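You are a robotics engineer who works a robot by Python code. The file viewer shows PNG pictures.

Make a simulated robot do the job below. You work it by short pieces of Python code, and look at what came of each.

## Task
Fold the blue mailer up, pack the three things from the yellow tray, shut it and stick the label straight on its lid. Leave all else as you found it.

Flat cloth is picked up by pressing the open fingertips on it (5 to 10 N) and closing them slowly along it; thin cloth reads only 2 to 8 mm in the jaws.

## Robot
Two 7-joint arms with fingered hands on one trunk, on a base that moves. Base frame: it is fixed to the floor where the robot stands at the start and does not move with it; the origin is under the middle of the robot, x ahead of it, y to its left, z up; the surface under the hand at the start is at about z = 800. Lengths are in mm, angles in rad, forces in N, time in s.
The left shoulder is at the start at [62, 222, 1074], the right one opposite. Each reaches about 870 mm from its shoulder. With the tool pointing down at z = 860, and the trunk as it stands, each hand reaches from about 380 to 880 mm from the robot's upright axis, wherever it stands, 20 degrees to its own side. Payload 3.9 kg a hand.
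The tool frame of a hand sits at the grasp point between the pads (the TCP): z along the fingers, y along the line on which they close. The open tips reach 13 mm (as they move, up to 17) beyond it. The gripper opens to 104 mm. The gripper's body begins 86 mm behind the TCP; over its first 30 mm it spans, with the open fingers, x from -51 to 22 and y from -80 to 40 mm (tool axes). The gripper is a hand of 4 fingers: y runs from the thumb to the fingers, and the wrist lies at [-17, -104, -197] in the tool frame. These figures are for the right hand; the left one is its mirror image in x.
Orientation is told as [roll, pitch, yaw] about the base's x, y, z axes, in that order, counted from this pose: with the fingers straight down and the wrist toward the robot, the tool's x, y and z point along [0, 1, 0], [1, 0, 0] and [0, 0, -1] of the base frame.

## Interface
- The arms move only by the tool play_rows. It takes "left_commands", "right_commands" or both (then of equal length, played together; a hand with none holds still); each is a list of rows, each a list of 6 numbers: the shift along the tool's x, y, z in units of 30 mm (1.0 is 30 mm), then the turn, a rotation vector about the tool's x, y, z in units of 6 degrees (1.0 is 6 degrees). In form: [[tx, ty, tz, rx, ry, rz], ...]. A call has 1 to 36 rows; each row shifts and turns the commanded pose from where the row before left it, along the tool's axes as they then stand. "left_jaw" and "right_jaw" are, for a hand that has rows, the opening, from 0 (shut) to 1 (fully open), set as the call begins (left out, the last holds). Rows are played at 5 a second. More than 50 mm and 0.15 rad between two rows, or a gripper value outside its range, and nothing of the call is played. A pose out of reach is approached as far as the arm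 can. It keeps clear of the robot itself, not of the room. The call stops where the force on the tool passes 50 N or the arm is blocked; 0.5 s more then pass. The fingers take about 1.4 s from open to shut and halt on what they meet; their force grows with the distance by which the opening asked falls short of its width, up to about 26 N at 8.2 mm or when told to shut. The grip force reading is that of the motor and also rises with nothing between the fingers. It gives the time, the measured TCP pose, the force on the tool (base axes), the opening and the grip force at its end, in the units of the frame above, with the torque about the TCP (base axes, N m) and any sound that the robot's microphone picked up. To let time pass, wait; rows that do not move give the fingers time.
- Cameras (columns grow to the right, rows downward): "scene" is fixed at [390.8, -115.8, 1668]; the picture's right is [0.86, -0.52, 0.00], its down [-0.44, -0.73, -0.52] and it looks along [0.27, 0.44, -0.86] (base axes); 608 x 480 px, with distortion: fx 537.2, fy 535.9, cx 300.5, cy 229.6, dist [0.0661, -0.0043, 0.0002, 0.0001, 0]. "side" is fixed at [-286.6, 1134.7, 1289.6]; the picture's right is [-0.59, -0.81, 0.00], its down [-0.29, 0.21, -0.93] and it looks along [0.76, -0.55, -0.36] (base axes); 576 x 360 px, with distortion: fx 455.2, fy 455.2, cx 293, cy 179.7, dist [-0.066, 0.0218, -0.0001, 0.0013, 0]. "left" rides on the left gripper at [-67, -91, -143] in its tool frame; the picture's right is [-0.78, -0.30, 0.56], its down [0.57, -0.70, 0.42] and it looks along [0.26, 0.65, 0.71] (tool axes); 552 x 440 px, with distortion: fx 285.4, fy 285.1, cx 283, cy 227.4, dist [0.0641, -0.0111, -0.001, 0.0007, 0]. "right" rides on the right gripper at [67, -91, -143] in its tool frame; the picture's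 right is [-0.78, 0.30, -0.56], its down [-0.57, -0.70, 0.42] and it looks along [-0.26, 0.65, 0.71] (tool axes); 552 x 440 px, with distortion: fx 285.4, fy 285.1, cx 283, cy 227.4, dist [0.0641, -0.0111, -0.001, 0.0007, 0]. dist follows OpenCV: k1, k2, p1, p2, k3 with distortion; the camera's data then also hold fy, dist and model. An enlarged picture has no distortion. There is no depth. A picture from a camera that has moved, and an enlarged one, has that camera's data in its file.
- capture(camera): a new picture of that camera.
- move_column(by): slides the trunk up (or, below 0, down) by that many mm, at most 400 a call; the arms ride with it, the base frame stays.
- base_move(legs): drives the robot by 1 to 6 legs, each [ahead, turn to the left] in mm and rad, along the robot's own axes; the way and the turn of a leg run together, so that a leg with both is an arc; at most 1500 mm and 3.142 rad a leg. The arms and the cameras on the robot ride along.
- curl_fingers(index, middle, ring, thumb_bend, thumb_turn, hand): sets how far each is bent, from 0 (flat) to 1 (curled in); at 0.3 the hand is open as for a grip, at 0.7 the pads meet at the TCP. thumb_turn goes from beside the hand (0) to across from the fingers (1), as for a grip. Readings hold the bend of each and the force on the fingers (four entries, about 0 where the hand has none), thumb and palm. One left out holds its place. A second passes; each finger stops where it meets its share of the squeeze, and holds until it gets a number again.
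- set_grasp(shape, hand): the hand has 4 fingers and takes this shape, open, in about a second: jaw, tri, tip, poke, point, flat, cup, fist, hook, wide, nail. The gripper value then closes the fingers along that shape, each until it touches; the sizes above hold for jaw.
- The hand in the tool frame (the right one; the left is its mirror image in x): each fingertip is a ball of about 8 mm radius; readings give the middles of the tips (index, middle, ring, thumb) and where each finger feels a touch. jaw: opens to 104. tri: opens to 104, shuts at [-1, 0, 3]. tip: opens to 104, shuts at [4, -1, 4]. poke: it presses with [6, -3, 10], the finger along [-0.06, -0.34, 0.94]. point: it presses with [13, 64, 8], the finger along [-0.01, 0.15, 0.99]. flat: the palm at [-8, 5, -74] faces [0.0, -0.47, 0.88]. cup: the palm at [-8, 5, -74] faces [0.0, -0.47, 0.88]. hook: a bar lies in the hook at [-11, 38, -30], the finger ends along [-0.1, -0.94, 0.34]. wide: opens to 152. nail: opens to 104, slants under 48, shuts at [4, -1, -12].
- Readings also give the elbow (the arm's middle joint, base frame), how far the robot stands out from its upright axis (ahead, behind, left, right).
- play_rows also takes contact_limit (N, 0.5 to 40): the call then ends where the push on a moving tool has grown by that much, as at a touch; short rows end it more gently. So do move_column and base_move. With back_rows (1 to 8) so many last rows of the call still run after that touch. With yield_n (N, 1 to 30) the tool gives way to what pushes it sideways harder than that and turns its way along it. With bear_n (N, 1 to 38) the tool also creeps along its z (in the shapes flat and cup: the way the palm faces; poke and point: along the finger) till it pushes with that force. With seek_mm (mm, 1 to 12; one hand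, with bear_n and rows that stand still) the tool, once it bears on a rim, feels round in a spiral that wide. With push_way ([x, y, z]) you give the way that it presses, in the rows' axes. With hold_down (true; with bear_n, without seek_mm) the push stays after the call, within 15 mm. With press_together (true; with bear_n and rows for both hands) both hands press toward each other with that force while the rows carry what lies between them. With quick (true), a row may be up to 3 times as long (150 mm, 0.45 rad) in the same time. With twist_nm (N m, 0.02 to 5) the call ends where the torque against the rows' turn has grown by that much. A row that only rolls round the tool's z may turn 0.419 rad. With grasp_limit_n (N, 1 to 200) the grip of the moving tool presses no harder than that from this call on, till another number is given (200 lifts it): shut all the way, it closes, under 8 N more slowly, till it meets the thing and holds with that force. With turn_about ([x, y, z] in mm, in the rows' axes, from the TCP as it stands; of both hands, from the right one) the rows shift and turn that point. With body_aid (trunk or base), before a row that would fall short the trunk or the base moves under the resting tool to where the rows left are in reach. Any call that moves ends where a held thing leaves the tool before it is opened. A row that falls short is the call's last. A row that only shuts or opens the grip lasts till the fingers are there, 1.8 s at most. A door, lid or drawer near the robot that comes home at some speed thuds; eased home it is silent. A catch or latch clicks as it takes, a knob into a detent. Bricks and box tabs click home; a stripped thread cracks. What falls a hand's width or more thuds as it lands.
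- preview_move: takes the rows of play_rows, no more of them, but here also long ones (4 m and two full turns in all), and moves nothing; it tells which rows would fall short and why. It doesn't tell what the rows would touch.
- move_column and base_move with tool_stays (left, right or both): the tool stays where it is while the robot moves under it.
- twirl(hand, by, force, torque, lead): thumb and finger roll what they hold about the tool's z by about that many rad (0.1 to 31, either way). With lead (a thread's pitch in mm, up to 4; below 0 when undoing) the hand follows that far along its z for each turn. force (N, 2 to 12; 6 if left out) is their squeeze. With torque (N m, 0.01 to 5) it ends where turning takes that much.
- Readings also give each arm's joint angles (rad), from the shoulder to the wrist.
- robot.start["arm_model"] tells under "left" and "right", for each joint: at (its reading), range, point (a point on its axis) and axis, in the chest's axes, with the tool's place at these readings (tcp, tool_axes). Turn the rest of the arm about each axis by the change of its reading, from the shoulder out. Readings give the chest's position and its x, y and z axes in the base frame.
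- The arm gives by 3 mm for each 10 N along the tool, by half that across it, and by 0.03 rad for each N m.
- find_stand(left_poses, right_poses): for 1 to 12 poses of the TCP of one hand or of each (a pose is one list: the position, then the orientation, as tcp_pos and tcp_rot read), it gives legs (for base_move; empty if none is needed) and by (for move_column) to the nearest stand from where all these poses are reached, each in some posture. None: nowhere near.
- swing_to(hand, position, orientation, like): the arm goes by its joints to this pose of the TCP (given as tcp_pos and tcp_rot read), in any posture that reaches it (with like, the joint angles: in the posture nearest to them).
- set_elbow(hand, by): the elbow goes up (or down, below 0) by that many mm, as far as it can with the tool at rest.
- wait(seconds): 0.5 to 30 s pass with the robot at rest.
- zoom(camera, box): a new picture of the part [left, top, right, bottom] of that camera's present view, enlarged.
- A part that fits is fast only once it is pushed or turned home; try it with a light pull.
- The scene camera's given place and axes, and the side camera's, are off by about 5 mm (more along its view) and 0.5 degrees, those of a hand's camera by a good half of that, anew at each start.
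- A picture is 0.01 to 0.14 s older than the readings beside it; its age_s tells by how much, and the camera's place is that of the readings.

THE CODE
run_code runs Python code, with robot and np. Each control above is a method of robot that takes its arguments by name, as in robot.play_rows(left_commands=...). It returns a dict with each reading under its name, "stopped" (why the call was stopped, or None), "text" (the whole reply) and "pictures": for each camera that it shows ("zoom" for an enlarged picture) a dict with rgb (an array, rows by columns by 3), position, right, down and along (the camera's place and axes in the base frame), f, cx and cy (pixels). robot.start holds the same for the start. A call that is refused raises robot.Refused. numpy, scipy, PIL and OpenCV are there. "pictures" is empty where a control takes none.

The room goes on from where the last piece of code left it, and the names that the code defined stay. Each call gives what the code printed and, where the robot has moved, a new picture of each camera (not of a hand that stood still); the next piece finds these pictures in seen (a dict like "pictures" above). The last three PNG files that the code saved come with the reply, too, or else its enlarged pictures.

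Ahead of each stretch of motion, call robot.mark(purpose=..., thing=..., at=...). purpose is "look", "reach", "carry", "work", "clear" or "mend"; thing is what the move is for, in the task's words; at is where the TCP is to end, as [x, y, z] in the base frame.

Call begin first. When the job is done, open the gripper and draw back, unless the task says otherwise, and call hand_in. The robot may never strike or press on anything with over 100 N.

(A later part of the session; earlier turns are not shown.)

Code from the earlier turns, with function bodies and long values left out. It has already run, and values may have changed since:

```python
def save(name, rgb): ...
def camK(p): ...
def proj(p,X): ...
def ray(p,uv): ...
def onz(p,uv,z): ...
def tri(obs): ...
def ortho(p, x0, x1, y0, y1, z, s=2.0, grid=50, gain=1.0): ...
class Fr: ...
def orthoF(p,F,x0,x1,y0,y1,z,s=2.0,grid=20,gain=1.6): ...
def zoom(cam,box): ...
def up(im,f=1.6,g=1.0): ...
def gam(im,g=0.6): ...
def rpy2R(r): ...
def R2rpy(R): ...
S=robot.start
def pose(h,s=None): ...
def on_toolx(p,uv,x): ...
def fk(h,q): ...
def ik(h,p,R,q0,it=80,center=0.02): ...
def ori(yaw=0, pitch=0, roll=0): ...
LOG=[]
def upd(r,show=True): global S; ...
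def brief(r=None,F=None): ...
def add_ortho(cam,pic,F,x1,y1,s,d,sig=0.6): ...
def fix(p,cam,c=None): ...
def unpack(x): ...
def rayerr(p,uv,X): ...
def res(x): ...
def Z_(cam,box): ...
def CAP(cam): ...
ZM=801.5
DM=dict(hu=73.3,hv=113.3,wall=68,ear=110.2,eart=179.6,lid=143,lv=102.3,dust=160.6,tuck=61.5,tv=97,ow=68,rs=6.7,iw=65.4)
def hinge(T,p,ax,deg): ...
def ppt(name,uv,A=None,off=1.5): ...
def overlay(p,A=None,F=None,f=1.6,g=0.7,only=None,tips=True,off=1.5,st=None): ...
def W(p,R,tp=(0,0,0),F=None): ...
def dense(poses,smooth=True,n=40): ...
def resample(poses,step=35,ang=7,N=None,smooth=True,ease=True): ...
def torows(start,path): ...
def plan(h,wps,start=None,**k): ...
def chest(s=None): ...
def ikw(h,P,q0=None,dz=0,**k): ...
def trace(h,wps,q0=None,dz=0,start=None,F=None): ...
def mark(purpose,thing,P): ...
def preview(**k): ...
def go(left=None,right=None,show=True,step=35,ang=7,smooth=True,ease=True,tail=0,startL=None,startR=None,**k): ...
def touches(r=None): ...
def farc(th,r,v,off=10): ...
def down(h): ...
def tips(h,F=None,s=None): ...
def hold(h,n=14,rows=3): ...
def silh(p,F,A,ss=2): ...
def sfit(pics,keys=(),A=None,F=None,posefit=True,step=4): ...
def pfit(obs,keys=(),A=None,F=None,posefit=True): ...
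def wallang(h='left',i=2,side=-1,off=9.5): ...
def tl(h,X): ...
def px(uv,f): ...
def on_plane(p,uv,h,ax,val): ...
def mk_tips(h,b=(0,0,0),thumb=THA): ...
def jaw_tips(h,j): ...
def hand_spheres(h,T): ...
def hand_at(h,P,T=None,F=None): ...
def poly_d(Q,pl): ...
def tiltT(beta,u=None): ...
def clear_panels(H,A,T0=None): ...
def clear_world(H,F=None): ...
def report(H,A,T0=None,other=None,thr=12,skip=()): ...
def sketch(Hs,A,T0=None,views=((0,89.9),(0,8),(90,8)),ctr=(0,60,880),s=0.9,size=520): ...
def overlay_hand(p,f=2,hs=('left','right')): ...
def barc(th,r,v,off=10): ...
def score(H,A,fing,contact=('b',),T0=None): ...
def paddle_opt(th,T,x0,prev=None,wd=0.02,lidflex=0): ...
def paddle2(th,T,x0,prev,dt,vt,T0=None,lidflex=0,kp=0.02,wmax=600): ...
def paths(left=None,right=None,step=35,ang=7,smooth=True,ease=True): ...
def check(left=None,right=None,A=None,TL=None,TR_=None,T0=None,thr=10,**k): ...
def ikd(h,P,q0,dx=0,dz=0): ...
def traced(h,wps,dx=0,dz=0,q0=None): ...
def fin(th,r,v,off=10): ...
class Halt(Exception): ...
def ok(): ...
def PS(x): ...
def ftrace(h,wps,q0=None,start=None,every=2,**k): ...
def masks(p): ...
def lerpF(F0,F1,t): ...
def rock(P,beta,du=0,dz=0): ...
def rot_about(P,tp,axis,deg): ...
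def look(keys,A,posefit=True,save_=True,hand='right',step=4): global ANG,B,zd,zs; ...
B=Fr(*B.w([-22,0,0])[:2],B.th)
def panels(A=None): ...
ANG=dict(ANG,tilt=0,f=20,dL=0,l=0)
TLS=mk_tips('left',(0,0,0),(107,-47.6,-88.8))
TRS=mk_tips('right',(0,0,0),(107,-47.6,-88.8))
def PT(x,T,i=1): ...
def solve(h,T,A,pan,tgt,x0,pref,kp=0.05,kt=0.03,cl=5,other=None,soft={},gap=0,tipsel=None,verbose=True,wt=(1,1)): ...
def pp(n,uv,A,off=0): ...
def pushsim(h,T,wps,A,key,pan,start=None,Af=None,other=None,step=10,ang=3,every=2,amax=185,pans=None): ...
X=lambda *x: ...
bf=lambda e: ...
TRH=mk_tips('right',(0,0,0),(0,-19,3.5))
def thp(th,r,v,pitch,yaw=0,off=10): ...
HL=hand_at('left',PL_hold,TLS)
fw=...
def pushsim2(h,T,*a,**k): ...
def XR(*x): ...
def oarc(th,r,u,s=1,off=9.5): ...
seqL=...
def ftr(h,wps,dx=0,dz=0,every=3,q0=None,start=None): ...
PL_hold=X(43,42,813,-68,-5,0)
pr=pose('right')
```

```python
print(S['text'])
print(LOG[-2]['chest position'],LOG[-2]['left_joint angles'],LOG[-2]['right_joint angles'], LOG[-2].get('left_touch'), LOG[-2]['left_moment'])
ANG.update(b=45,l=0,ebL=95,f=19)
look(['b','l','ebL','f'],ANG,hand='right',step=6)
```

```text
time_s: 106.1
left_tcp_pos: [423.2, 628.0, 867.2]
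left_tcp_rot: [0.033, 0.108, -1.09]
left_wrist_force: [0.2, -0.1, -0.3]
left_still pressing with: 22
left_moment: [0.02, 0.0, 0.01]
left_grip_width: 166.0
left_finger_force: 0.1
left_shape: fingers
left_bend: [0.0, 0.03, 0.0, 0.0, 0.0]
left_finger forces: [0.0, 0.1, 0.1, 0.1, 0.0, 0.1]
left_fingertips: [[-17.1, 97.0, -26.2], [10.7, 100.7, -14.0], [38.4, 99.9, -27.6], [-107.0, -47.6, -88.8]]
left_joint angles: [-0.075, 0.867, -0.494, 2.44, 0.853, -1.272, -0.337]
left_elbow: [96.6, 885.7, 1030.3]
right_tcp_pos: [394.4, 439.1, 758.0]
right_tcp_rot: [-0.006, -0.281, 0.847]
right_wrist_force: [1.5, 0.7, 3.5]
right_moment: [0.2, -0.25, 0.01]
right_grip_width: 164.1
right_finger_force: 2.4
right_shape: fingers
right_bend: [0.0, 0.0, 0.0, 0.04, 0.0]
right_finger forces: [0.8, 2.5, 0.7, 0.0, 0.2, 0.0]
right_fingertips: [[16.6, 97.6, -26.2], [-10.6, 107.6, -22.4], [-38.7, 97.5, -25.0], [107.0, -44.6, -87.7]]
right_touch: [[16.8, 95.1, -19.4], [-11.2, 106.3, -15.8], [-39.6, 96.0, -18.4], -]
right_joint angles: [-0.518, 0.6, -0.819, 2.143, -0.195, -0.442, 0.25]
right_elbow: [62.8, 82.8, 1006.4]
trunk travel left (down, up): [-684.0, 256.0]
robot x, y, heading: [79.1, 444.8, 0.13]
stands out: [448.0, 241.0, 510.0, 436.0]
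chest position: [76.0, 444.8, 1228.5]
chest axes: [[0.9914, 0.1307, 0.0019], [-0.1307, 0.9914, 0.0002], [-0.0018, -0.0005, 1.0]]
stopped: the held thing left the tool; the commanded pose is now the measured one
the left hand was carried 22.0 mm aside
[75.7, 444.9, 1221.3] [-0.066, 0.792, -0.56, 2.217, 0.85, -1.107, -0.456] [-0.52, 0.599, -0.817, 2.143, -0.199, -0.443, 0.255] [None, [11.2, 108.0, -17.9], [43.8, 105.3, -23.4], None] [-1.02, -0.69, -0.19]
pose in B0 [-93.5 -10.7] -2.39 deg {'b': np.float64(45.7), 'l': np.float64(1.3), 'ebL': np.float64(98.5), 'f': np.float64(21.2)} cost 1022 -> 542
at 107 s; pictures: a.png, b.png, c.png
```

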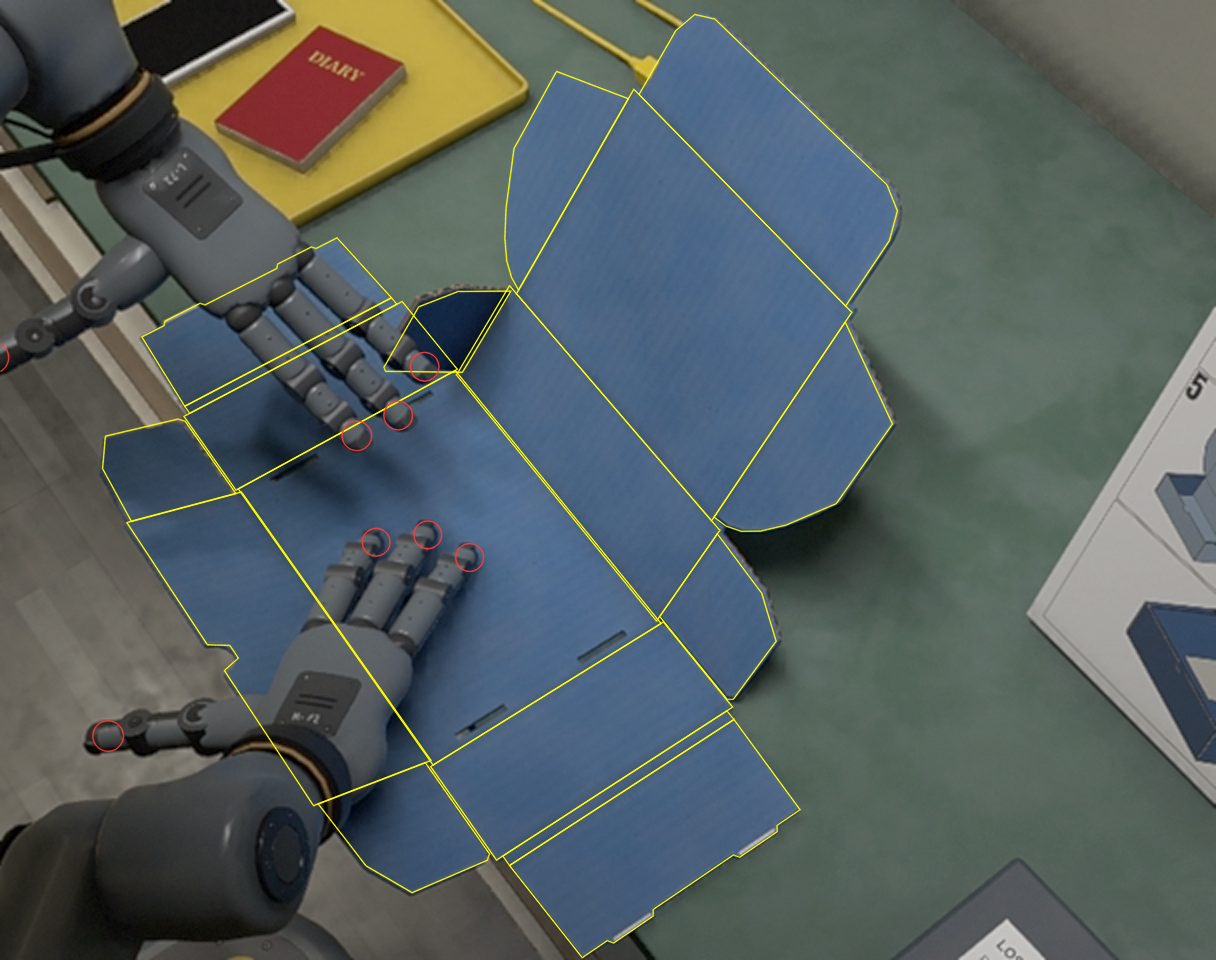

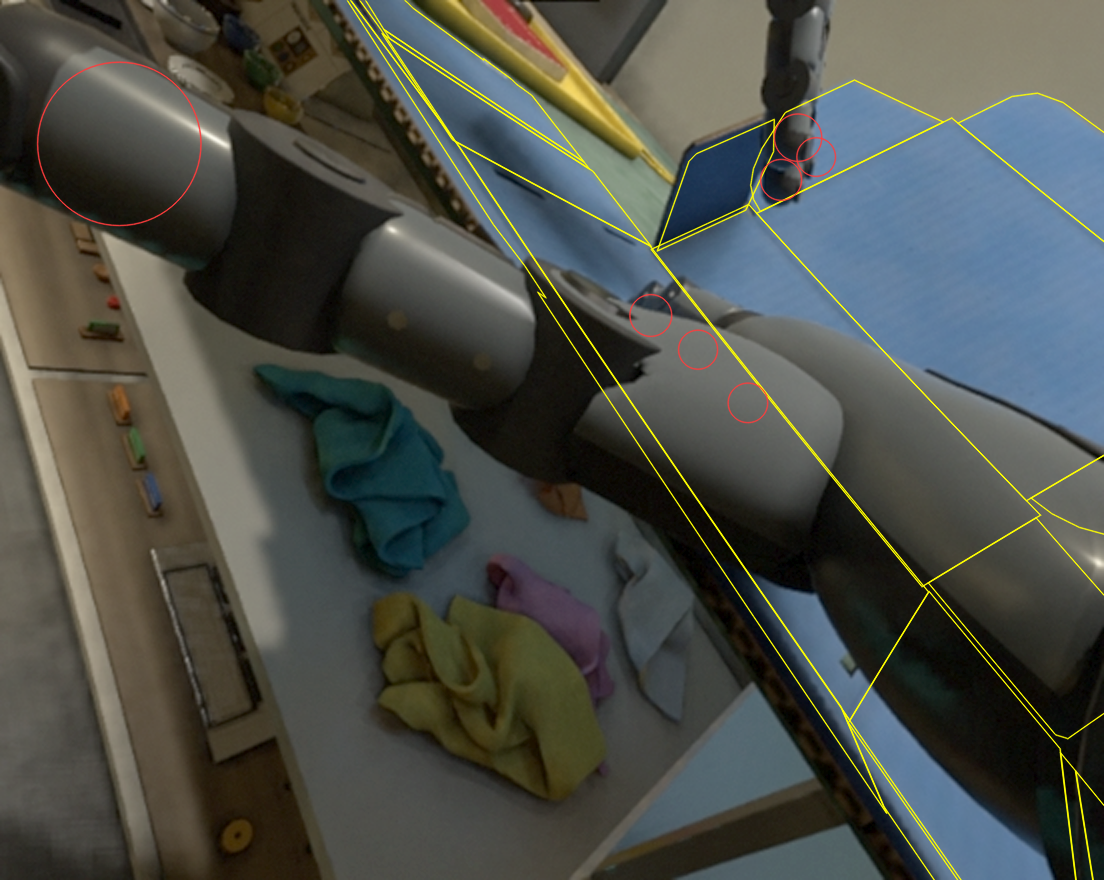

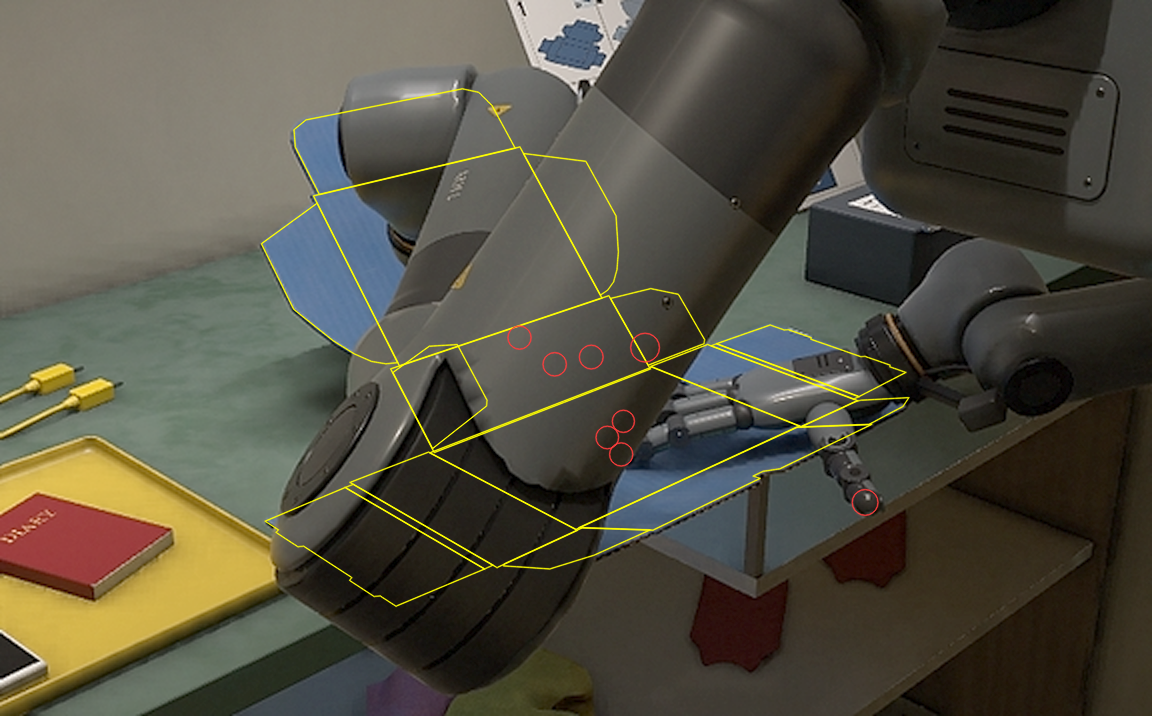

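```python
for i,r in enumerate(LOG):
    if 'left_tcp_pos' not in r: continue
    o='%d t%.1f '%(i,r['time_s'])
    for h in('left','right'):
        p,R=pose(h,r); T=np.array(r[h+'_fingertips']); 
        o+='| %s mid%s F%s ff%s '%(h[0],np.round(B.l(p+R@T[1])).astype(int).tolist(),np.round(np.array(r[h+'_wrist_force'])@B.R,1).tolist(),r[h+'_finger forces'][:3]+r[h+'_finger forces'][4:5])
    print(o,(r['stopped'] or '')[:20])
z=Z_('scene',[140,120,220,190]); save('a.png',overlay(z,f=1.6)); c=Z_('right',[290,30,440,150]); save('b.png',overlay(c,f=1.8))
```

```text
0 t10.2 | l mid[-9, 463, 1004] F[-0.3, -0.1, -0.3] ff[0.0, 0.0, 0.0, 0.0] | r mid[85, 90, 1019] F[0.9, 0.7, 0.2] ff[0.1, 0.1, 0.0, 0.1]  
1 t13.0 | l mid[-10, 463, 1003] F[-0.3, 0.6, -0.2] ff[0.0, 0.0, 0.0, 0.0] | r mid[85, 92, 1018] F[0.4, -0.6, 0.2] ff[0.0, 0.0, 0.1, 0.0]  
2 t16.9 | l mid[-11, 463, 1002] F[0.5, -0.3, -0.7] ff[0.0, 0.1, 0.0, 0.0] | r mid[133, -14, 925] F[0.1, -0.2, 0.4] ff[0.1, 0.0, 0.0, 0.0]  
3 t19.0 | l mid[-11, 463, 1002] F[-0.1, 0.0, -0.5] ff[0.0, 0.1, 0.0, 0.1] | r mid[91, -27, 822] F[0.7, 0.1, -1.2] ff[0.0, 0.1, 0.0, 0.0]  
4 t19.9 | l mid[-11, 463, 1002] F[-0.9, 0.2, 0.0] ff[0.0, 0.0, 0.0, 0.1] | r mid[91, -25, 811] F[-0.8, -0.6, 6.3] ff[0.0, 0.0, 0.1, 6.0]  
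5 t21.6 | l mid[-11, 463, 1002] F[-0.3, 0.1, -0.4] ff[0.1, 0.1, 0.0, 0.0] | r mid[63, -32, 812] F[1.7, 1.1, 4.9] ff[3.9, 0.8, 0.0, 0.0]  
6 t22.9 | l mid[-11, 464, 1002] F[0.2, -0.0, -0.1] ff[0.0, 0.0, 0.0, 0.0] | r mid[89, -29, 812] F[-2.0, 0.1, 3.2] ff[0.0, 2.0, 0.9, 0.0]  
7 t24.0 | l mid[-11, 464, 1002] F[-0.2, 0.9, 0.4] ff[0.0, 0.1, 0.0, 0.0] | r mid[90, -29, 812] F[-2.2, -1.2, 5.5] ff[0.1, 5.4, 0.0, 0.0]  
8 t25.6 | l mid[-10, 464, 1002] F[0.5, -0.1, -0.3] ff[0.0, 0.0, 0.0, 0.0] | r mid[60, -35, 812] F[1.2, 0.1, 2.5] ff[0.0, 2.3, 0.0, 0.1]  
9 t26.5 | l mid[32, 465, 1024] F[0.3, 0.9, -0.8] ff[0.0, 0.0, 0.1, 0.2] | r mid[61, -35, 812] F[0.4, 0.3, 1.6] ff[0.0, 1.7, 0.0, 0.1]  
10 t29.8 | l mid[-74, 51, 793] F[-0.4, -0.1, -0.4] ff[0.0, 0.0, 0.1, 0.1] | r mid[101, -12, 813] F[-0.2, 0.2, -0.6] ff[0.0, 0.0, 0.0, 0.1]  
11 t30.8 | l mid[-78, 51, 793] F[-0.5, -0.3, -0.8] ff[0.0, 0.0, 0.0, 0.0] | r mid[101, -9, 810] F[-1.2, -1.6, 14.9] ff[3.5, 0.3, 0.0, 11.0]  
12 t32.6 | l mid[-65, 52, 790] F[0.6, -0.4, 0.5] ff[0.0, 0.1, 0.0, 0.0] | r mid[101, -10, 810] F[-0.5, -2.4, 15.7] ff[0.1, 3.5, 0.1, 11.4]  stopped in row 5 (le
13 t36.4 | l mid[-38, 56, 825] F[-2.5, 1.4, -2.5] ff[0.1, 0.1, 4.0, 0.0] | r mid[103, -9, 812] F[4.0, 1.1, 14.6] ff[1.2, 3.5, 0.0, 9.9]  
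14 t37.5 | l mid[-38, 54, 827] F[-2.6, -1.1, -3.1] ff[0.0, 0.1, 2.9, 0.0] | r mid[103, -6, 812] F[3.1, 3.4, 22.3] ff[3.4, 1.4, 0.0, 17.0]  
15 t40.4 | l mid[-14, -25, 846] F[-3.8, 2.3, -1.8] ff[0.0, 0.1, 4.2, 0.0] | r mid[102, -6, 810] F[1.3, 1.8, 24.0] ff[0.0, 6.1, 0.0, 17.2]  
16 t42.4 | l mid[27, -34, 856] F[-2.3, 1.1, -0.5] ff[0.0, 0.0, 4.2, 0.0] | r mid[102, -6, 810] F[1.4, 1.6, 23.3] ff[1.4, 4.1, 0.0, 17.4]  
17 t44.3 | l mid[-2, -29, 850] F[-3.0, 0.6, 0.0] ff[0.1, 0.1, 1.9, 0.1] | r mid[102, -9, 811] F[1.2, 1.4, 23.5] ff[13.6, 0.9, 0.0, 9.0]  
18 t46.0 | l mid[-8, -29, 846] F[-2.0, -0.3, -0.6] ff[0.0, 0.0, 1.0, 0.0] | r mid[102, -8, 812] F[-0.2, 1.1, 23.7] ff[8.4, 0.8, 0.2, 14.4]  
19 t47.0 | l mid[-20, -30, 838] F[-0.3, -0.5, 0.3] ff[0.1, 0.1, 0.1, 0.0] | r mid[102, -8, 812] F[-0.5, 1.3, 23.9] ff[8.3, 0.9, 0.0, 14.9]  
20 t48.2 | l mid[-42, 21, 859] F[0.2, -0.8, 0.0] ff[0.0, 0.0, 0.0, 0.1] | r mid[101, -12, 821] F[-0.1, 0.0, 0.5] ff[0.1, 0.0, 0.0, 0.1]  stopped in row 4 (ri
21 t49.1 | l mid[-41, 21, 858] F[0.7, -0.3, -0.7] ff[0.0, 0.1, 0.0, 0.0] | r mid[114, 73, 842] F[0.6, -0.9, 1.1] ff[0.0, 0.1, 0.0, 0.0]  
22 t51.2 | l mid[-90, 58, 819] F[0.9, 0.8, -0.3] ff[0.0, 0.1, 0.0, 0.0] | r mid[114, 75, 844] F[0.5, -0.3, 0.4] ff[0.0, 0.0, 0.1, 0.1]  
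23 t57.0 | l mid[-22, 65, 823] F[0.7, 0.3, -0.1] ff[0.0, 0.1, 0.1, 0.1] | r mid[115, 76, 844] F[0.1, -0.2, 0.6] ff[0.0, 0.0, 0.1, 0.1]  
24 t58.3 | l mid[-22, 65, 823] F[-0.0, -0.1, -0.3] ff[0.0, 0.0, 0.0, 0.0] | r mid[115, 76, 844] F[0.5, -0.2, -0.3] ff[0.0, 0.0, 0.1, 0.1]  
25 t62.4 | l mid[317, 218, 875] F[1.4, -0.2, -0.6] ff[0.0, 0.1, 0.0, 0.0] | r mid[60, -33, 854] F[0.2, -0.0, 0.3] ff[0.0, 0.0, 0.0, 0.1]  
26 t65.5 | l mid[316, 219, 875] F[0.7, 0.2, 0.4] ff[0.1, 0.0, 0.1, 0.1] | r mid[21, -32, 824] F[0.6, -1.0, 0.6] ff[1.8, 0.0, 0.1, 0.0]  
27 t67.1 | l mid[316, 219, 875] F[0.0, -1.5, 0.9] ff[0.0, 0.0, 0.0, 0.0] | r mid[19, -30, 811] F[-0.0, -1.0, 1.6] ff[1.6, 0.5, 0.1, 0.0]  
28 t68.6 | l mid[316, 219, 875] F[0.7, -0.3, 1.1] ff[0.0, 0.0, 0.1, 0.0] | r mid[44, -27, 848] F[-0.3, 0.0, -0.8] ff[0.0, 0.0, 0.0, 0.1]  
29 t70.4 | l mid[316, 219, 875] F[0.6, 0.5, 0.4] ff[0.1, 0.0, 0.1, 0.1] | r mid[54, 6, 811] F[-0.1, -0.2, 0.1] ff[0.8, 0.1, 0.1, 0.0]  
30 t71.4 | l mid[316, 219, 875] F[-0.4, 0.6, -0.4] ff[0.0, 0.1, 0.0, 0.0] | r mid[55, 6, 808] F[-0.5, -1.6, 3.1] ff[2.0, 0.6, 0.3, 0.0]  
31 t73.0 | l mid[316, 219, 875] F[0.0, 0.1, -0.7] ff[0.0, 0.0, 0.0, 0.1] | r mid[34, 2, 809] F[0.5, -1.1, 4.9] ff[2.1, 1.4, 1.0, 0.0]  
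32 t76.1 | l mid[202, 198, 858] F[-0.3, -0.8, 0.7] ff[0.1, 0.1, 0.0, 0.1] | r mid[-66, -22, 810] F[1.8, 0.3, 4.0] ff[0.8, 2.1, 1.1, 0.1]  
33 t77.8 | l mid[202, 198, 858] F[0.2, 0.3, -0.4] ff[0.0, 0.1, 0.0, 0.1] | r mid[-98, -25, 801] F[-0.4, 0.1, 2.2] ff[0.0, 1.3, 0.8, 0.0]  
34 t79.1 | l mid[202, 198, 858] F[0.1, 0.9, 0.4] ff[0.1, 0.0, 0.1, 0.0] | r mid[-97, -25, 794] F[-0.6, 0.3, 1.7] ff[0.1, 1.3, 0.7, 0.0]  
35 t81.0 | l mid[210, 134, 845] F[0.2, 0.5, -0.4] ff[0.0, 0.0, 0.0, 0.1] | r mid[-97, -25, 794] F[0.5, 0.5, 2.1] ff[0.0, 1.3, 0.5, 0.0]  
36 t83.2 | l mid[210, 135, 845] F[0.2, -0.2, 0.1] ff[0.3, 0.1, 0.0, 0.0] | r mid[-5, 15, 824] F[-0.7, 0.8, -0.2] ff[0.0, 0.0, 0.3, 0.0]  
37 t84.5 | l mid[209, 134, 845] F[0.4, 0.1, -1.5] ff[1.1, 0.1, 0.0, 0.1] | r mid[-2, 15, 817] F[-1.0, -1.8, 4.9] ff[0.0, 3.0, 2.2, 0.0]  
38 t85.8 | l mid[209, 134, 845] F[-0.3, 0.3, -2.5] ff[1.7, 0.0, 0.0, 0.0] | r mid[-2, 15, 812] F[-2.3, -3.7, 13.2] ff[3.1, 5.6, 3.4, 0.2]  
39 t87.4 | l mid[209, 132, 846] F[2.0, -0.0, -1.8] ff[2.4, 0.1, 0.0, 0.0] | r mid[-1, 15, 809] F[-2.5, -3.7, 19.8] ff[5.6, 7.9, 4.6, 1.1]  
40 t90.4 | l mid[122, 125, 894] F[1.3, 1.8, -0.6] ff[1.7, 0.0, 0.1, 0.1] | r mid[-1, 15, 808] F[-1.0, -3.4, 21.1] ff[6.2, 8.0, 5.0, 1.0]  
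41 t94.5 | l mid[1, 84, 877] F[-0.1, 2.4, 11.9] ff[0.2, 0.1, 10.7, 0.1] | r mid[-1, 15, 808] F[0.1, -3.5, 20.0] ff[6.1, 8.0, 5.1, 0.7]  
42 t97.0 | l mid[127, 123, 889] F[-0.1, -0.3, 0.3] ff[0.0, 0.0, 0.1, 0.0] | r mid[-1, 16, 808] F[-2.5, -3.6, 20.3] ff[6.2, 8.0, 5.2, 0.9]  
43 t98.3 | l mid[173, 106, 882] F[-0.1, -0.7, 0.3] ff[0.0, 0.0, 0.0, 0.0] | r mid[-1, 15, 808] F[-1.7, -3.3, 20.5] ff[6.2, 8.0, 5.1, 0.9]  
44 t103.2 | l mid[45, 43, 823] F[-0.2, 0.1, 1.3] ff[0.0, 0.1, 0.5, 0.1] | r mid[-1, 16, 808] F[-0.8, -2.8, 20.1] ff[6.2, 8.0, 5.2, 0.9]  
45 t104.0 | l mid[41, 44, 811] F[-0.5, 0.7, -0.6] ff[0.0, 0.0, 0.7, 0.0] | r mid[-1, 16, 808] F[-1.3, -2.8, 20.5] ff[6.2, 7.9, 5.2, 0.9]  
46 t105.1 | l mid[41, 41, 807] F[-5.4, 6.7, 10.6] ff[0.0, 12.6, 3.2, 0.0] | r mid[-1, 16, 808] F[0.8, -2.5, 19.7] ff[5.9, 7.8, 5.3, 0.7]  
47 t106.1 | l mid[15, 49, 871] F[0.2, -0.1, -0.3] ff[0.0, 0.1, 0.1, 0.0] | r mid[-2, 13, 809] F[1.6, 0.5, 3.5] ff[0.8, 2.5, 0.7, 0.2]  the held thing left
at 107 s; pictures: a.png, b.png
```

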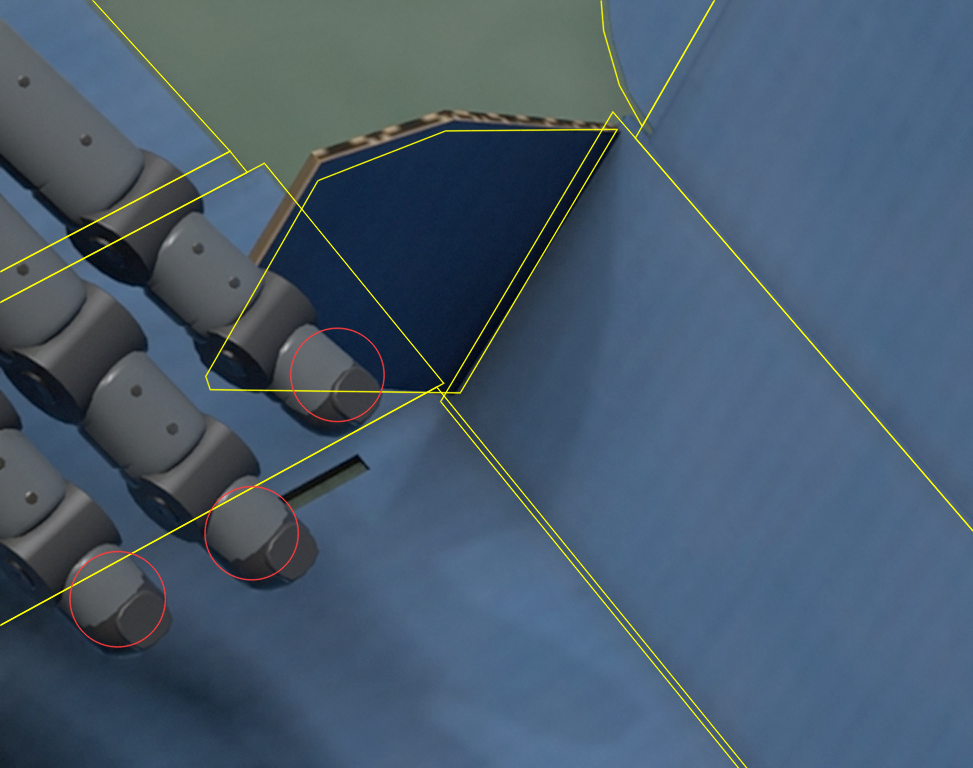

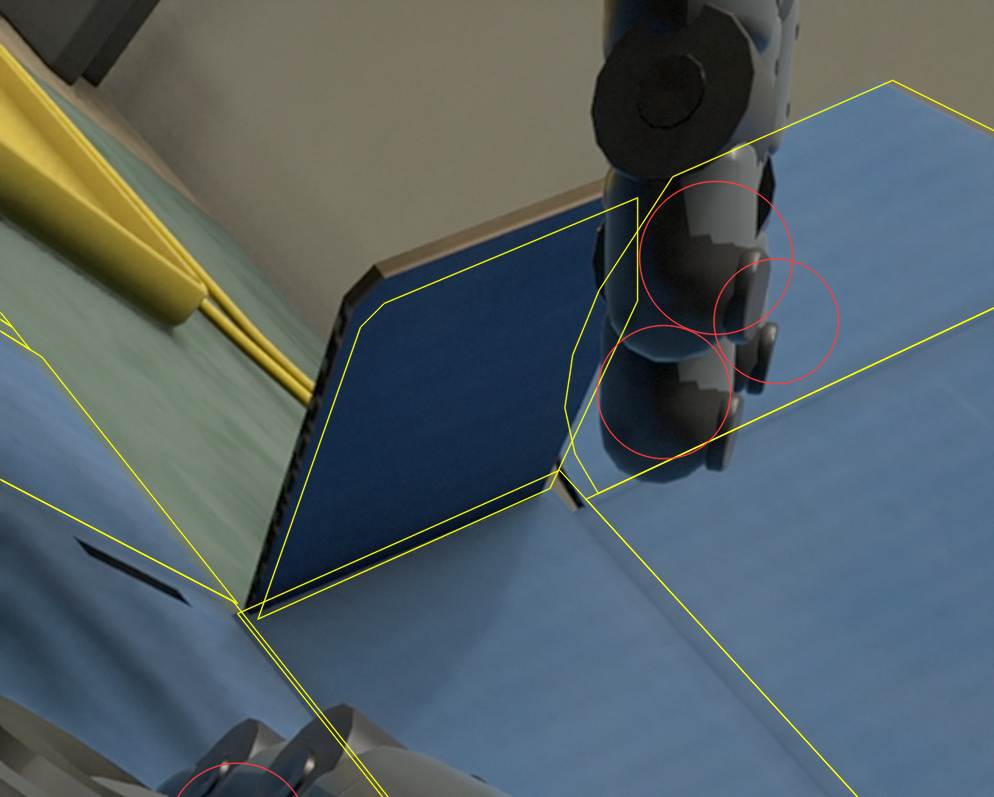

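```python
ANG.update(ebL=94,b=46,f=21,ebR=0)
def XRr(*x): return PT(np.array(x,float),TRS,2)   # right hand, ring tip
def XRm(*x): return PT(np.array(x,float),TRS,1)
PL_hold=X(34,14,812,-80,-20,0); HL=hand_at('left',PL_hold,TLS)
for f in(21,90,120,140,160): print(f,report(HL,dict(ANG,f=f),thr=14))
fr=[XRr(-160,-50,812,50,18,0),XRr(*farc(17,52,-38,11),50,18,0)]+[XRr(*farc(t,r,v,9.5),y,p,0) for t,r,v,y,p in[(40,55,-38,50,18),(65,56,-36,48,16),(90,56,-35,45,12),(115,56,-34,42,8),(135,56,-34,40,4),(150,56,-34,38,2),(163,56,-34,38,2)]]
_=pushsim('right',TRS,fr[1:],ANG,'f','f',start=fr[0],other=HL,step=8,every=3,pans=['f'])
TRJ=jaw_tips('right',0.5)
tk=[W((237,20,990),ori(5,-5,0)),W((170,20,1040),ori(3,0,0)),W((73,20,1055),ori(0,8,0))]
for dx,dz in((0,0),(0,90)):
    print(dx,dz); traced('right',[fr[0],fr[1],fr[4],fr[-1]]+tk,dx,dz)
print(preview(right_commands=torows(pose('right'),[XRm(-40,-20,870,45,16,0),fr[0],fr[1]]))['text'])
```

```text
21 base[midT 1 mid3 6 idxT 8 ringT 8] b[ringT 12] table[midT 4 mid3 9 idxT 11 ringT 11]
90 base[midT 1 mid3 6 idxT 8 ringT 8] b[ringT 12] table[midT 4 mid3 9 idxT 11 ringT 11]
120 base[midT 1 mid3 6 idxT 8 ringT 8] b[ringT 12] table[midT 4 mid3 9 idxT 11 ringT 11]
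140 base[midT 1 mid3 6 idxT 8 ringT 8] b[ringT 12] table[midT 4 mid3 9 idxT 11 ringT 11]
160 base[midT 1 mid3 6 idxT 8 ringT 8] f[idx3 5 idxT 7 idx2 8] b[ringT 12] table[midT 4 mid3 9 idxT 11 ringT 11]
0 [-168.  -21.  809.] f=21 gap 13  
3 [-146.  -13.  805.] f=21 gap 4  
6 [-138.  -12.  823.] f=35 ring2 f at [-139.  -50.] edge0°  
9 [-126.  -10.  842.] f=57 ringT f at [-129.  -37.] edge0°  
12 [-105.   -8.  853.] f=81 ringT f at [-129.  -35.] edge0°  
15 [-79.  -7. 855.] f=107 ringT f at [-129.  -34.] edge0°  
17 [-59.  -6. 849.] f=116 ringT f at [-130.  -34.] edge180° WRONG SIDE 
18 [-50.  -6. 843.] f=116 ring3 f at [-132.  -40.] edge180° WRONG SIDE 
19 [-42.  -6. 837.] f=118 mid3 f at [-124.  -11.] edge180° WRONG SIDE 
20 [-36.  -6. 830.] f=120 mid2 f at [-123.  -14.] edge180° WRONG SIDE 
21 [-33.  -6. 823.] f=123 ring2 f at [-126.  -48.] edge180° WRONG SIDE 
0 0
  q [-1.03  0.8  -0.71  2.19 -0.53  0.03  0.32] err 0 0.00 elbow [-549. -391. 1126.] wrist [-334. -223.  914.]
  q [-0.87  0.81 -0.76  2.15 -0.67 -0.03  0.57] err 0 0.00 elbow [-518. -403. 1094.] wrist [-300. -211.  908.]
  q [-0.39  1.17 -1.13  2.39 -0.77 -0.53  1.1 ] err 0 0.00 elbow [-391. -480. 1103.] wrist [-263. -184.  985.]
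  q [-0.1   1.02 -1.23  2.39 -0.33 -0.9   0.92] err 0 0.00 elbow [-331. -458. 1053.] wrist [-199. -144.  993.]
  q [ 1.08  0.53 -1.03  1.63  0.69 -1.45  1.13] err 0 0.00 elbow [ -41. -292. 1136.] wrist [ 152.   -4. 1195.]
  q [ 1.22  0.74 -1.18  2.    0.76 -1.52  1.44] err 0 0.00 elbow [ -39. -335. 1193.] wrist [  67.   -2. 1237.]
  q [ 1.28  0.81 -1.32  2.37  0.63 -1.72  1.79] err 0 0.00 elbow [ -41. -347. 1212.] wrist [ -58.    3. 1235.]
0 90
  q [-0.86  0.66 -0.76  1.89 -0.28  0.13  0.08] err 0 0.00 elbow [-531. -366. 1161.] wrist [-334. -223.  914.]
  q [-0.75  0.64 -0.79  1.87 -0.27  0.06  0.12] err 0 0.00 elbow [-508. -366. 1138.] wrist [-301. -211.  908.]
  q [-0.66  0.78 -0.88  2.09 -0.58 -0.27  0.61] err 0 0.00 elbow [-478. -402. 1142.] wrist [-263. -184.  985.]
  q [-0.24  0.83 -1.13  2.07 -0.41 -0.68  0.85] err 0 0.00 elbow [-371. -421. 1108.] wrist [-199. -144.  993.]
  q [ 0.86  0.38 -0.97  1.49  0.45 -1.35  1.04] err 0 0.00 elbow [ -73. -270. 1158.] wrist [ 152.   -4. 1195.]
  q [ 0.86  0.55 -1.06  1.88  0.4  -1.52  1.28] err 0 0.00 elbow [ -77. -314. 1171.] wrist [  67.   -2. 1237.]
  q [ 0.59  0.46 -1.09  2.18 -0.02 -1.76  1.31] err 0 0.00 elbow [-135. -310. 1106.] wrist [ -58.    3. 1235.]
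every row is in reach
right fingertips at the last pose, as now bent (base frame): [[302.0, 472.0, 806.0], [332.0, 466.0, 805.0], [349.0, 442.0, 805.0], [141.0, 395.0, 824.0]]
every row is in reach
right fingertips at the last pose, as now bent (base frame): [[302.0, 472.0, 806.0], [332.0, 466.0, 805.0], [349.0, 442.0, 805.0], [141.0, 395.0, 824.0]]
at 107 s; pictures: scene, side
```

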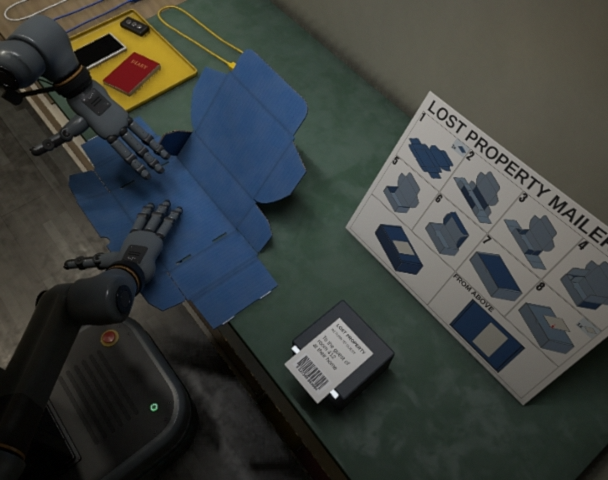

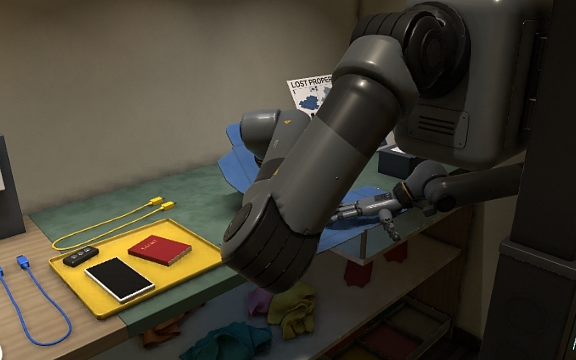

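```python
fr=[XRr(-160,-50,812,46,16,0),XRr(*farc(17,52,-38,11),46,17,0)]+[XRr(*farc(t,r,v,9.5),y,p,0) for t,r,v,y,p in[(40,55,-38,46,15),(65,56,-36,45,12),(90,56,-35,44,9),(115,56,-34,42,6),(135,56,-34,40,3),(150,56,-34,38,1),(163,56,-34,38,0)]]
_=pushsim('right',TRS,fr[1:],ANG,'f','f',start=fr[0],other=HL,step=4,ang=1.5,every=5,pans=['f'])
for dx,dz in((-110,0),(-140,0)):
    print(dx,dz); traced('right',[fr[0],fr[1],fr[4],fr[-1]]+tk,dx,dz); traced('left',[PL_hold]+seqL[2:],dx,dz)
```

```text
0 [-170.  -22.  809.] f=21 gap 15  
5 [-152.  -15.  805.] f=21 gap 8  
10 [-138.  -11.  809.] f=24 ring2 f at [-142.  -53.] edge5°  
15 [-135.  -11.  827.] f=39 ringT f at [-128.  -38.] edge0°  
20 [-125.  -10.  841.] f=57 ringT f at [-129.  -37.] edge0°  
25 [-109.   -8.  851.] f=76 ringT f at [-129.  -36.] edge0°  
30 [-89.  -8. 855.] f=97 ringT f at [-129.  -35.] edge0°  
35 [-66.  -6. 852.] f=120 ringT f at [-129.  -34.] edge0°  
40 [-44.  -6. 838.] f=144 ringT f at [-129.  -34.] edge0°  
44 [-33.  -6. 823.] f=164 midT f at [-118.   -6.] edge0°  
-110 0
  q [-0.6   0.89 -0.84  2.19 -0.48 -0.25  0.63] err 0 0.00 elbow [-564. -432. 1064.] wrist [-343. -208.  923.]
  q [-0.4   0.91 -0.93  2.1  -0.59 -0.27  0.87] err 0 0.00 elbow [-515. -441. 1046.] wrist [-311. -197.  913.]
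  q [ 0.03  1.13 -1.17  2.36 -0.23 -0.67  0.92] err 0 0.00 elbow [-406. -479. 1081.] wrist [-261. -176.  997.]
  q [ 0.21  0.95 -1.13  2.25  0.1  -0.93  0.8 ] err 0 0.00 elbow [-359. -444. 1046.] wrist [-195. -140. 1000.]
  q [ 1.28  0.3  -1.03  0.98  0.81 -1.21  0.86] err 0 0.00 elbow [-130. -212. 1171.] wrist [ 152.   -4. 1195.]
  q [ 1.27  0.57 -1.13  1.53  0.78 -1.36  1.19] err 0 0.00 elbow [-133. -287. 1188.] wrist [  67.   -2. 1237.]
  q [ 1.24  0.73 -1.22  2.01  0.61 -1.54  1.53] err 0 0.00 elbow [-147. -333. 1193.] wrist [ -58.    3. 1235.]
  q [ 0.73  0.79 -0.99  1.79  1.16 -1.26 -0.43] err 0 0.00 elbow [-243.  386. 1088.] wrist [  16.  150. 1051.]
  q [-0.05  1.68 -0.62  2.37  1.51 -0.54 -0.63] err 0 0.00 elbow [-430.  507. 1242.] wrist [-184.  354. 1040.]
  q [ 0.33  1.26 -0.73  2.13  1.4  -1.   -0.63] err 0 0.00 elbow [-362.  483. 1140.] wrist [ -74.  300. 1051.]
  q [ 0.62  1.07 -0.96  2.08  1.28 -1.13 -0.5 ] err 0 0.00 elbow [-292.  447. 1122.] wrist [ -43.  203. 1066.]
  q [ 0.03  1.34 -0.38  2.03  1.84 -0.91 -1.05] err 0 0.00 elbow [-416.  496. 1151.] wrist [ -96.  399. 1038.]
  q [-0.43  0.78  0.    1.85  1.77 -1.01 -1.45] err 0 0.00 elbow [-536.  415. 1036.] wrist [-216.  453.  894.]
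  q [-0.4   0.63  0.03  1.82  1.66 -1.05 -1.45] err 0 0.00 elbow [-534.  382. 1006.] wrist [-211.  438.  874.]
  q [-0.35  0.7   0.07  1.93  1.68 -1.14 -1.32] err 0 0.00 elbow [-518.  402. 1016.] wrist [-176.  438.  937.]
  q [-0.17  0.79 -0.01  1.93  1.72 -1.19 -1.21] err 0 0.00 elbow [-463.  423. 1024.] wrist [-113.  413.  984.]
  q [ 0.05  0.81 -0.18  1.88  1.72 -1.18 -1.14] err 0 0.00 elbow [-405.  423. 1027.] wrist [ -58.  365. 1004.]
  q [ 0.29  0.66 -0.4   1.75  1.67 -1.15 -1.13] err 0 0.00 elbow [-336.  383. 1013.] wrist [ -2. 270. 994.]
  q [ 0.48  0.81 -0.68  1.78  1.48 -1.12 -0.91] err 0 0.00 elbow [-296.  404. 1056.] wrist [  10.  231. 1022.]
-140 0
  q [-0.49  0.9  -0.86  2.18 -0.37 -0.3   0.61] err 0 0.00 elbow [-566. -438. 1052.] wrist [-343. -208.  923.]
  q [-0.3   0.91 -0.95  2.09 -0.45 -0.3   0.81] err 0 0.00 elbow [-519. -443. 1038.] wrist [-311. -197.  913.]
  q [ 0.09  1.1  -1.14  2.32 -0.11 -0.67  0.86] err 0 0.00 elbow [-421. -474. 1075.] wrist [-261. -176.  997.]
  q [ 0.27  0.92 -1.11  2.19  0.19 -0.92  0.76] err 0 0.00 elbow [-371. -438. 1045.] wrist [-195. -140. 1000.]
  q [ 1.4   0.16 -1.06  0.62  0.9  -1.1   0.72] err 0 0.00 elbow [-162. -163. 1193.] wrist [ 152.   -4. 1195.]
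  q [ 1.3   0.51 -1.13  1.37  0.8  -1.31  1.11] err 0 0.00 elbow [-159. -268. 1192.] wrist [  67.   -2. 1237.]
  q [ 1.24  0.7  -1.2   1.9   0.62 -1.49  1.47] err 0 0.00 elbow [-174. -325. 1191.] wrist [ -58.    3. 1235.]
  q [ 0.78  0.73 -0.99  1.66  1.19 -1.26 -0.5 ] err 0 0.00 elbow [-258.  368. 1090.] wrist [  16.  150. 1051.]
  q [ 0.    1.56 -0.58  2.29  1.52 -0.67 -0.66] err 0 0.00 elbow [-454.  506. 1209.] wrist [-184.  354. 1040.]
  q [ 0.41  1.2  -0.75  2.02  1.42 -1.04 -0.67] err 0 0.00 elbow [-371.  472. 1130.] wrist [ -74.  300. 1051.]
  q [ 0.68  1.02 -0.97  1.97  1.32 -1.15 -0.55] err 0 0.00 elbow [-304.  434. 1121.] wrist [ -43.  203. 1066.]
  q [ 0.13  1.25 -0.42  1.93  1.8  -0.98 -1.05] err 0 0.00 elbow [-425.  487. 1132.] wrist [ -96.  399. 1038.]
  q [-0.33  0.78 -0.03  1.79  1.75 -1.02 -1.42] err 0 0.00 elbow [-540.  416. 1027.] wrist [-216.  453.  894.]
  q [-0.31  0.63  0.01  1.75  1.65 -1.06 -1.42] err 0 0.00 elbow [-537.  384. 1000.] wrist [-211.  438.  874.]
  q [-0.25  0.71  0.04  1.85  1.68 -1.15 -1.3 ] err 0 0.00 elbow [-519.  404. 1011.] wrist [-176.  438.  937.]
  q [-0.06  0.78 -0.05  1.84  1.71 -1.2  -1.21] err 0 0.00 elbow [-464.  419. 1021.] wrist [-113.  413.  984.]
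  q [ 0.15  0.77 -0.2   1.77  1.71 -1.21 -1.16] err 0 0.00 elbow [-407.  414. 1025.] wrist [ -58.  365. 1004.]
  q [ 0.38  0.61 -0.39  1.62  1.68 -1.19 -1.16] err 0 0.00 elbow [-340.  368. 1016.] wrist [ -2. 270. 994.]
  q [ 0.55  0.74 -0.68  1.65  1.5  -1.16 -0.96] err 0 0.00 elbow [-305.  386. 1056.] wrist [  10.  231. 1022.]
at 107 s; pictures: none, as the robot has not moved
```

```python
r1=XRr(-50,-50,848,46,16,0); l1=X(40,35,885,-78,-18,0)
check(left=[l1],right=[XRr(8,-18,835,43,16,0),r1],TL=TLS,TR_=TRS,thr=6)
mark('clear','blue mailer base',r1)
go(left=[l1],right=[XRr(8,-18,835,43,16,0),r1],step=30); ok()
mark('reach','blue mailer front wall',XRr(-160,-50,848,46,16,0))
upd(robot.base_move(legs=[[-110,0]]))
print(S['robot x, y, heading'],[np.round(B.l(tips(h))).tolist() for h in('left','right')])
```

```text
5 rows
t 108.8 stopped: None
  L box [  7.5 137.6 892.2] rpy [ -0.3  18.7 -78.1] F [0.3 0.2 0.2] w 166.6 ff [0.1, 0.1, 0.1, 0.0, 0.0, 0.0]
  R box [-138.3  -84.5  796.7] rpy [  0.1 -14.9  45.7] F [-0.1 -0.9 -0.4] w 163.6 ff [0.1, 0.0, 0.1, 0.0, 0.0, 0.1]
t 110.6 stopped: None
  L box [-100.   134.4  890.2] rpy [ -0.4  18.7 -78.1] F [ 0.5 -0.1  0.4] w 165.4 ff [0.1, 0.0, 0.0, 0.1, 0.0, 0.0]
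  R box [-248.6  -86.5  795.8] rpy [  0.  -14.8  45.6] F [-0.  -0.3  0. ] w 163.7 ff [0.0, 0.0, 0.1, 0.0, 0.0, 0.1]
[-36.4, 429.3, 0.133] [[[-610.0, -393.0, 883.0], [-583.0, -402.0, 877.0], [-555.0, -390.0, 881.0], [-712.0, -289.0, 990.0]], [[-720.0, -431.0, 845.0], [-696.0, -447.0, 840.0], [-683.0, -473.0, 844.0], [-895.0, -456.0, 870.0]]]
at 111 s; pictures: scene, right, left, side
```

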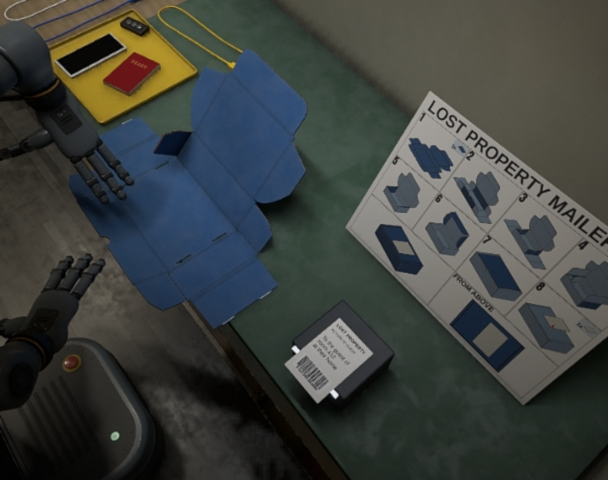

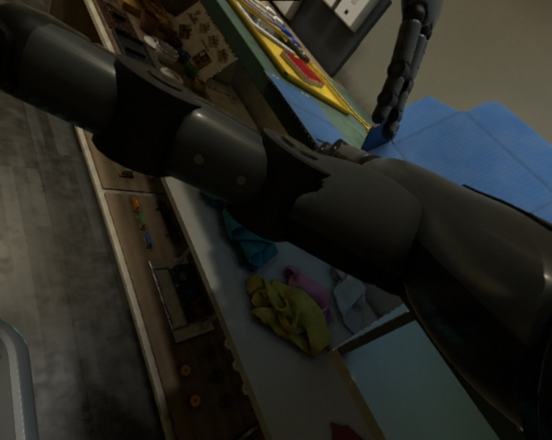

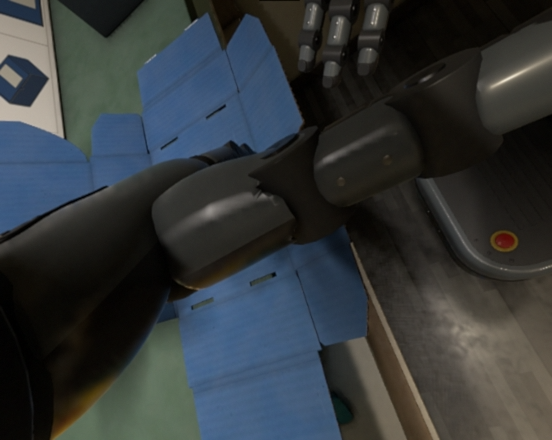

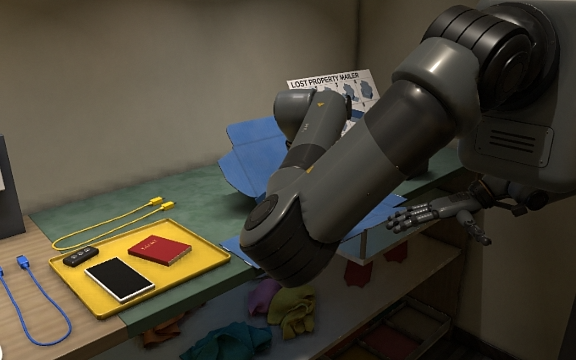

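```python
look(['b','l','ebL','f','oR'],ANG,hand='left',step=3)
print(np.round(tips('left')),np.round(tips('right')))
```

```text
pose in B0 [-93.8 -11.3] -2.38 deg {'b': np.float64(46.1), 'l': np.float64(1.6), 'ebL': np.float64(96.5), 'f': np.float64(22.6), 'oR': np.float64(0.8)} cost 256 -> 169
[[ -95.   37.  883.]
 [ -67.   31.  877.]
 [ -40.   46.  881.]
 [-207.  129.  990.]] [[-200.  -12.  845.]
 [-174.  -25.  840.]
 [-159.  -50.  844.]
 [-371.  -56.  870.]]
at 111 s; pictures: a.png, b.png, c.png
```

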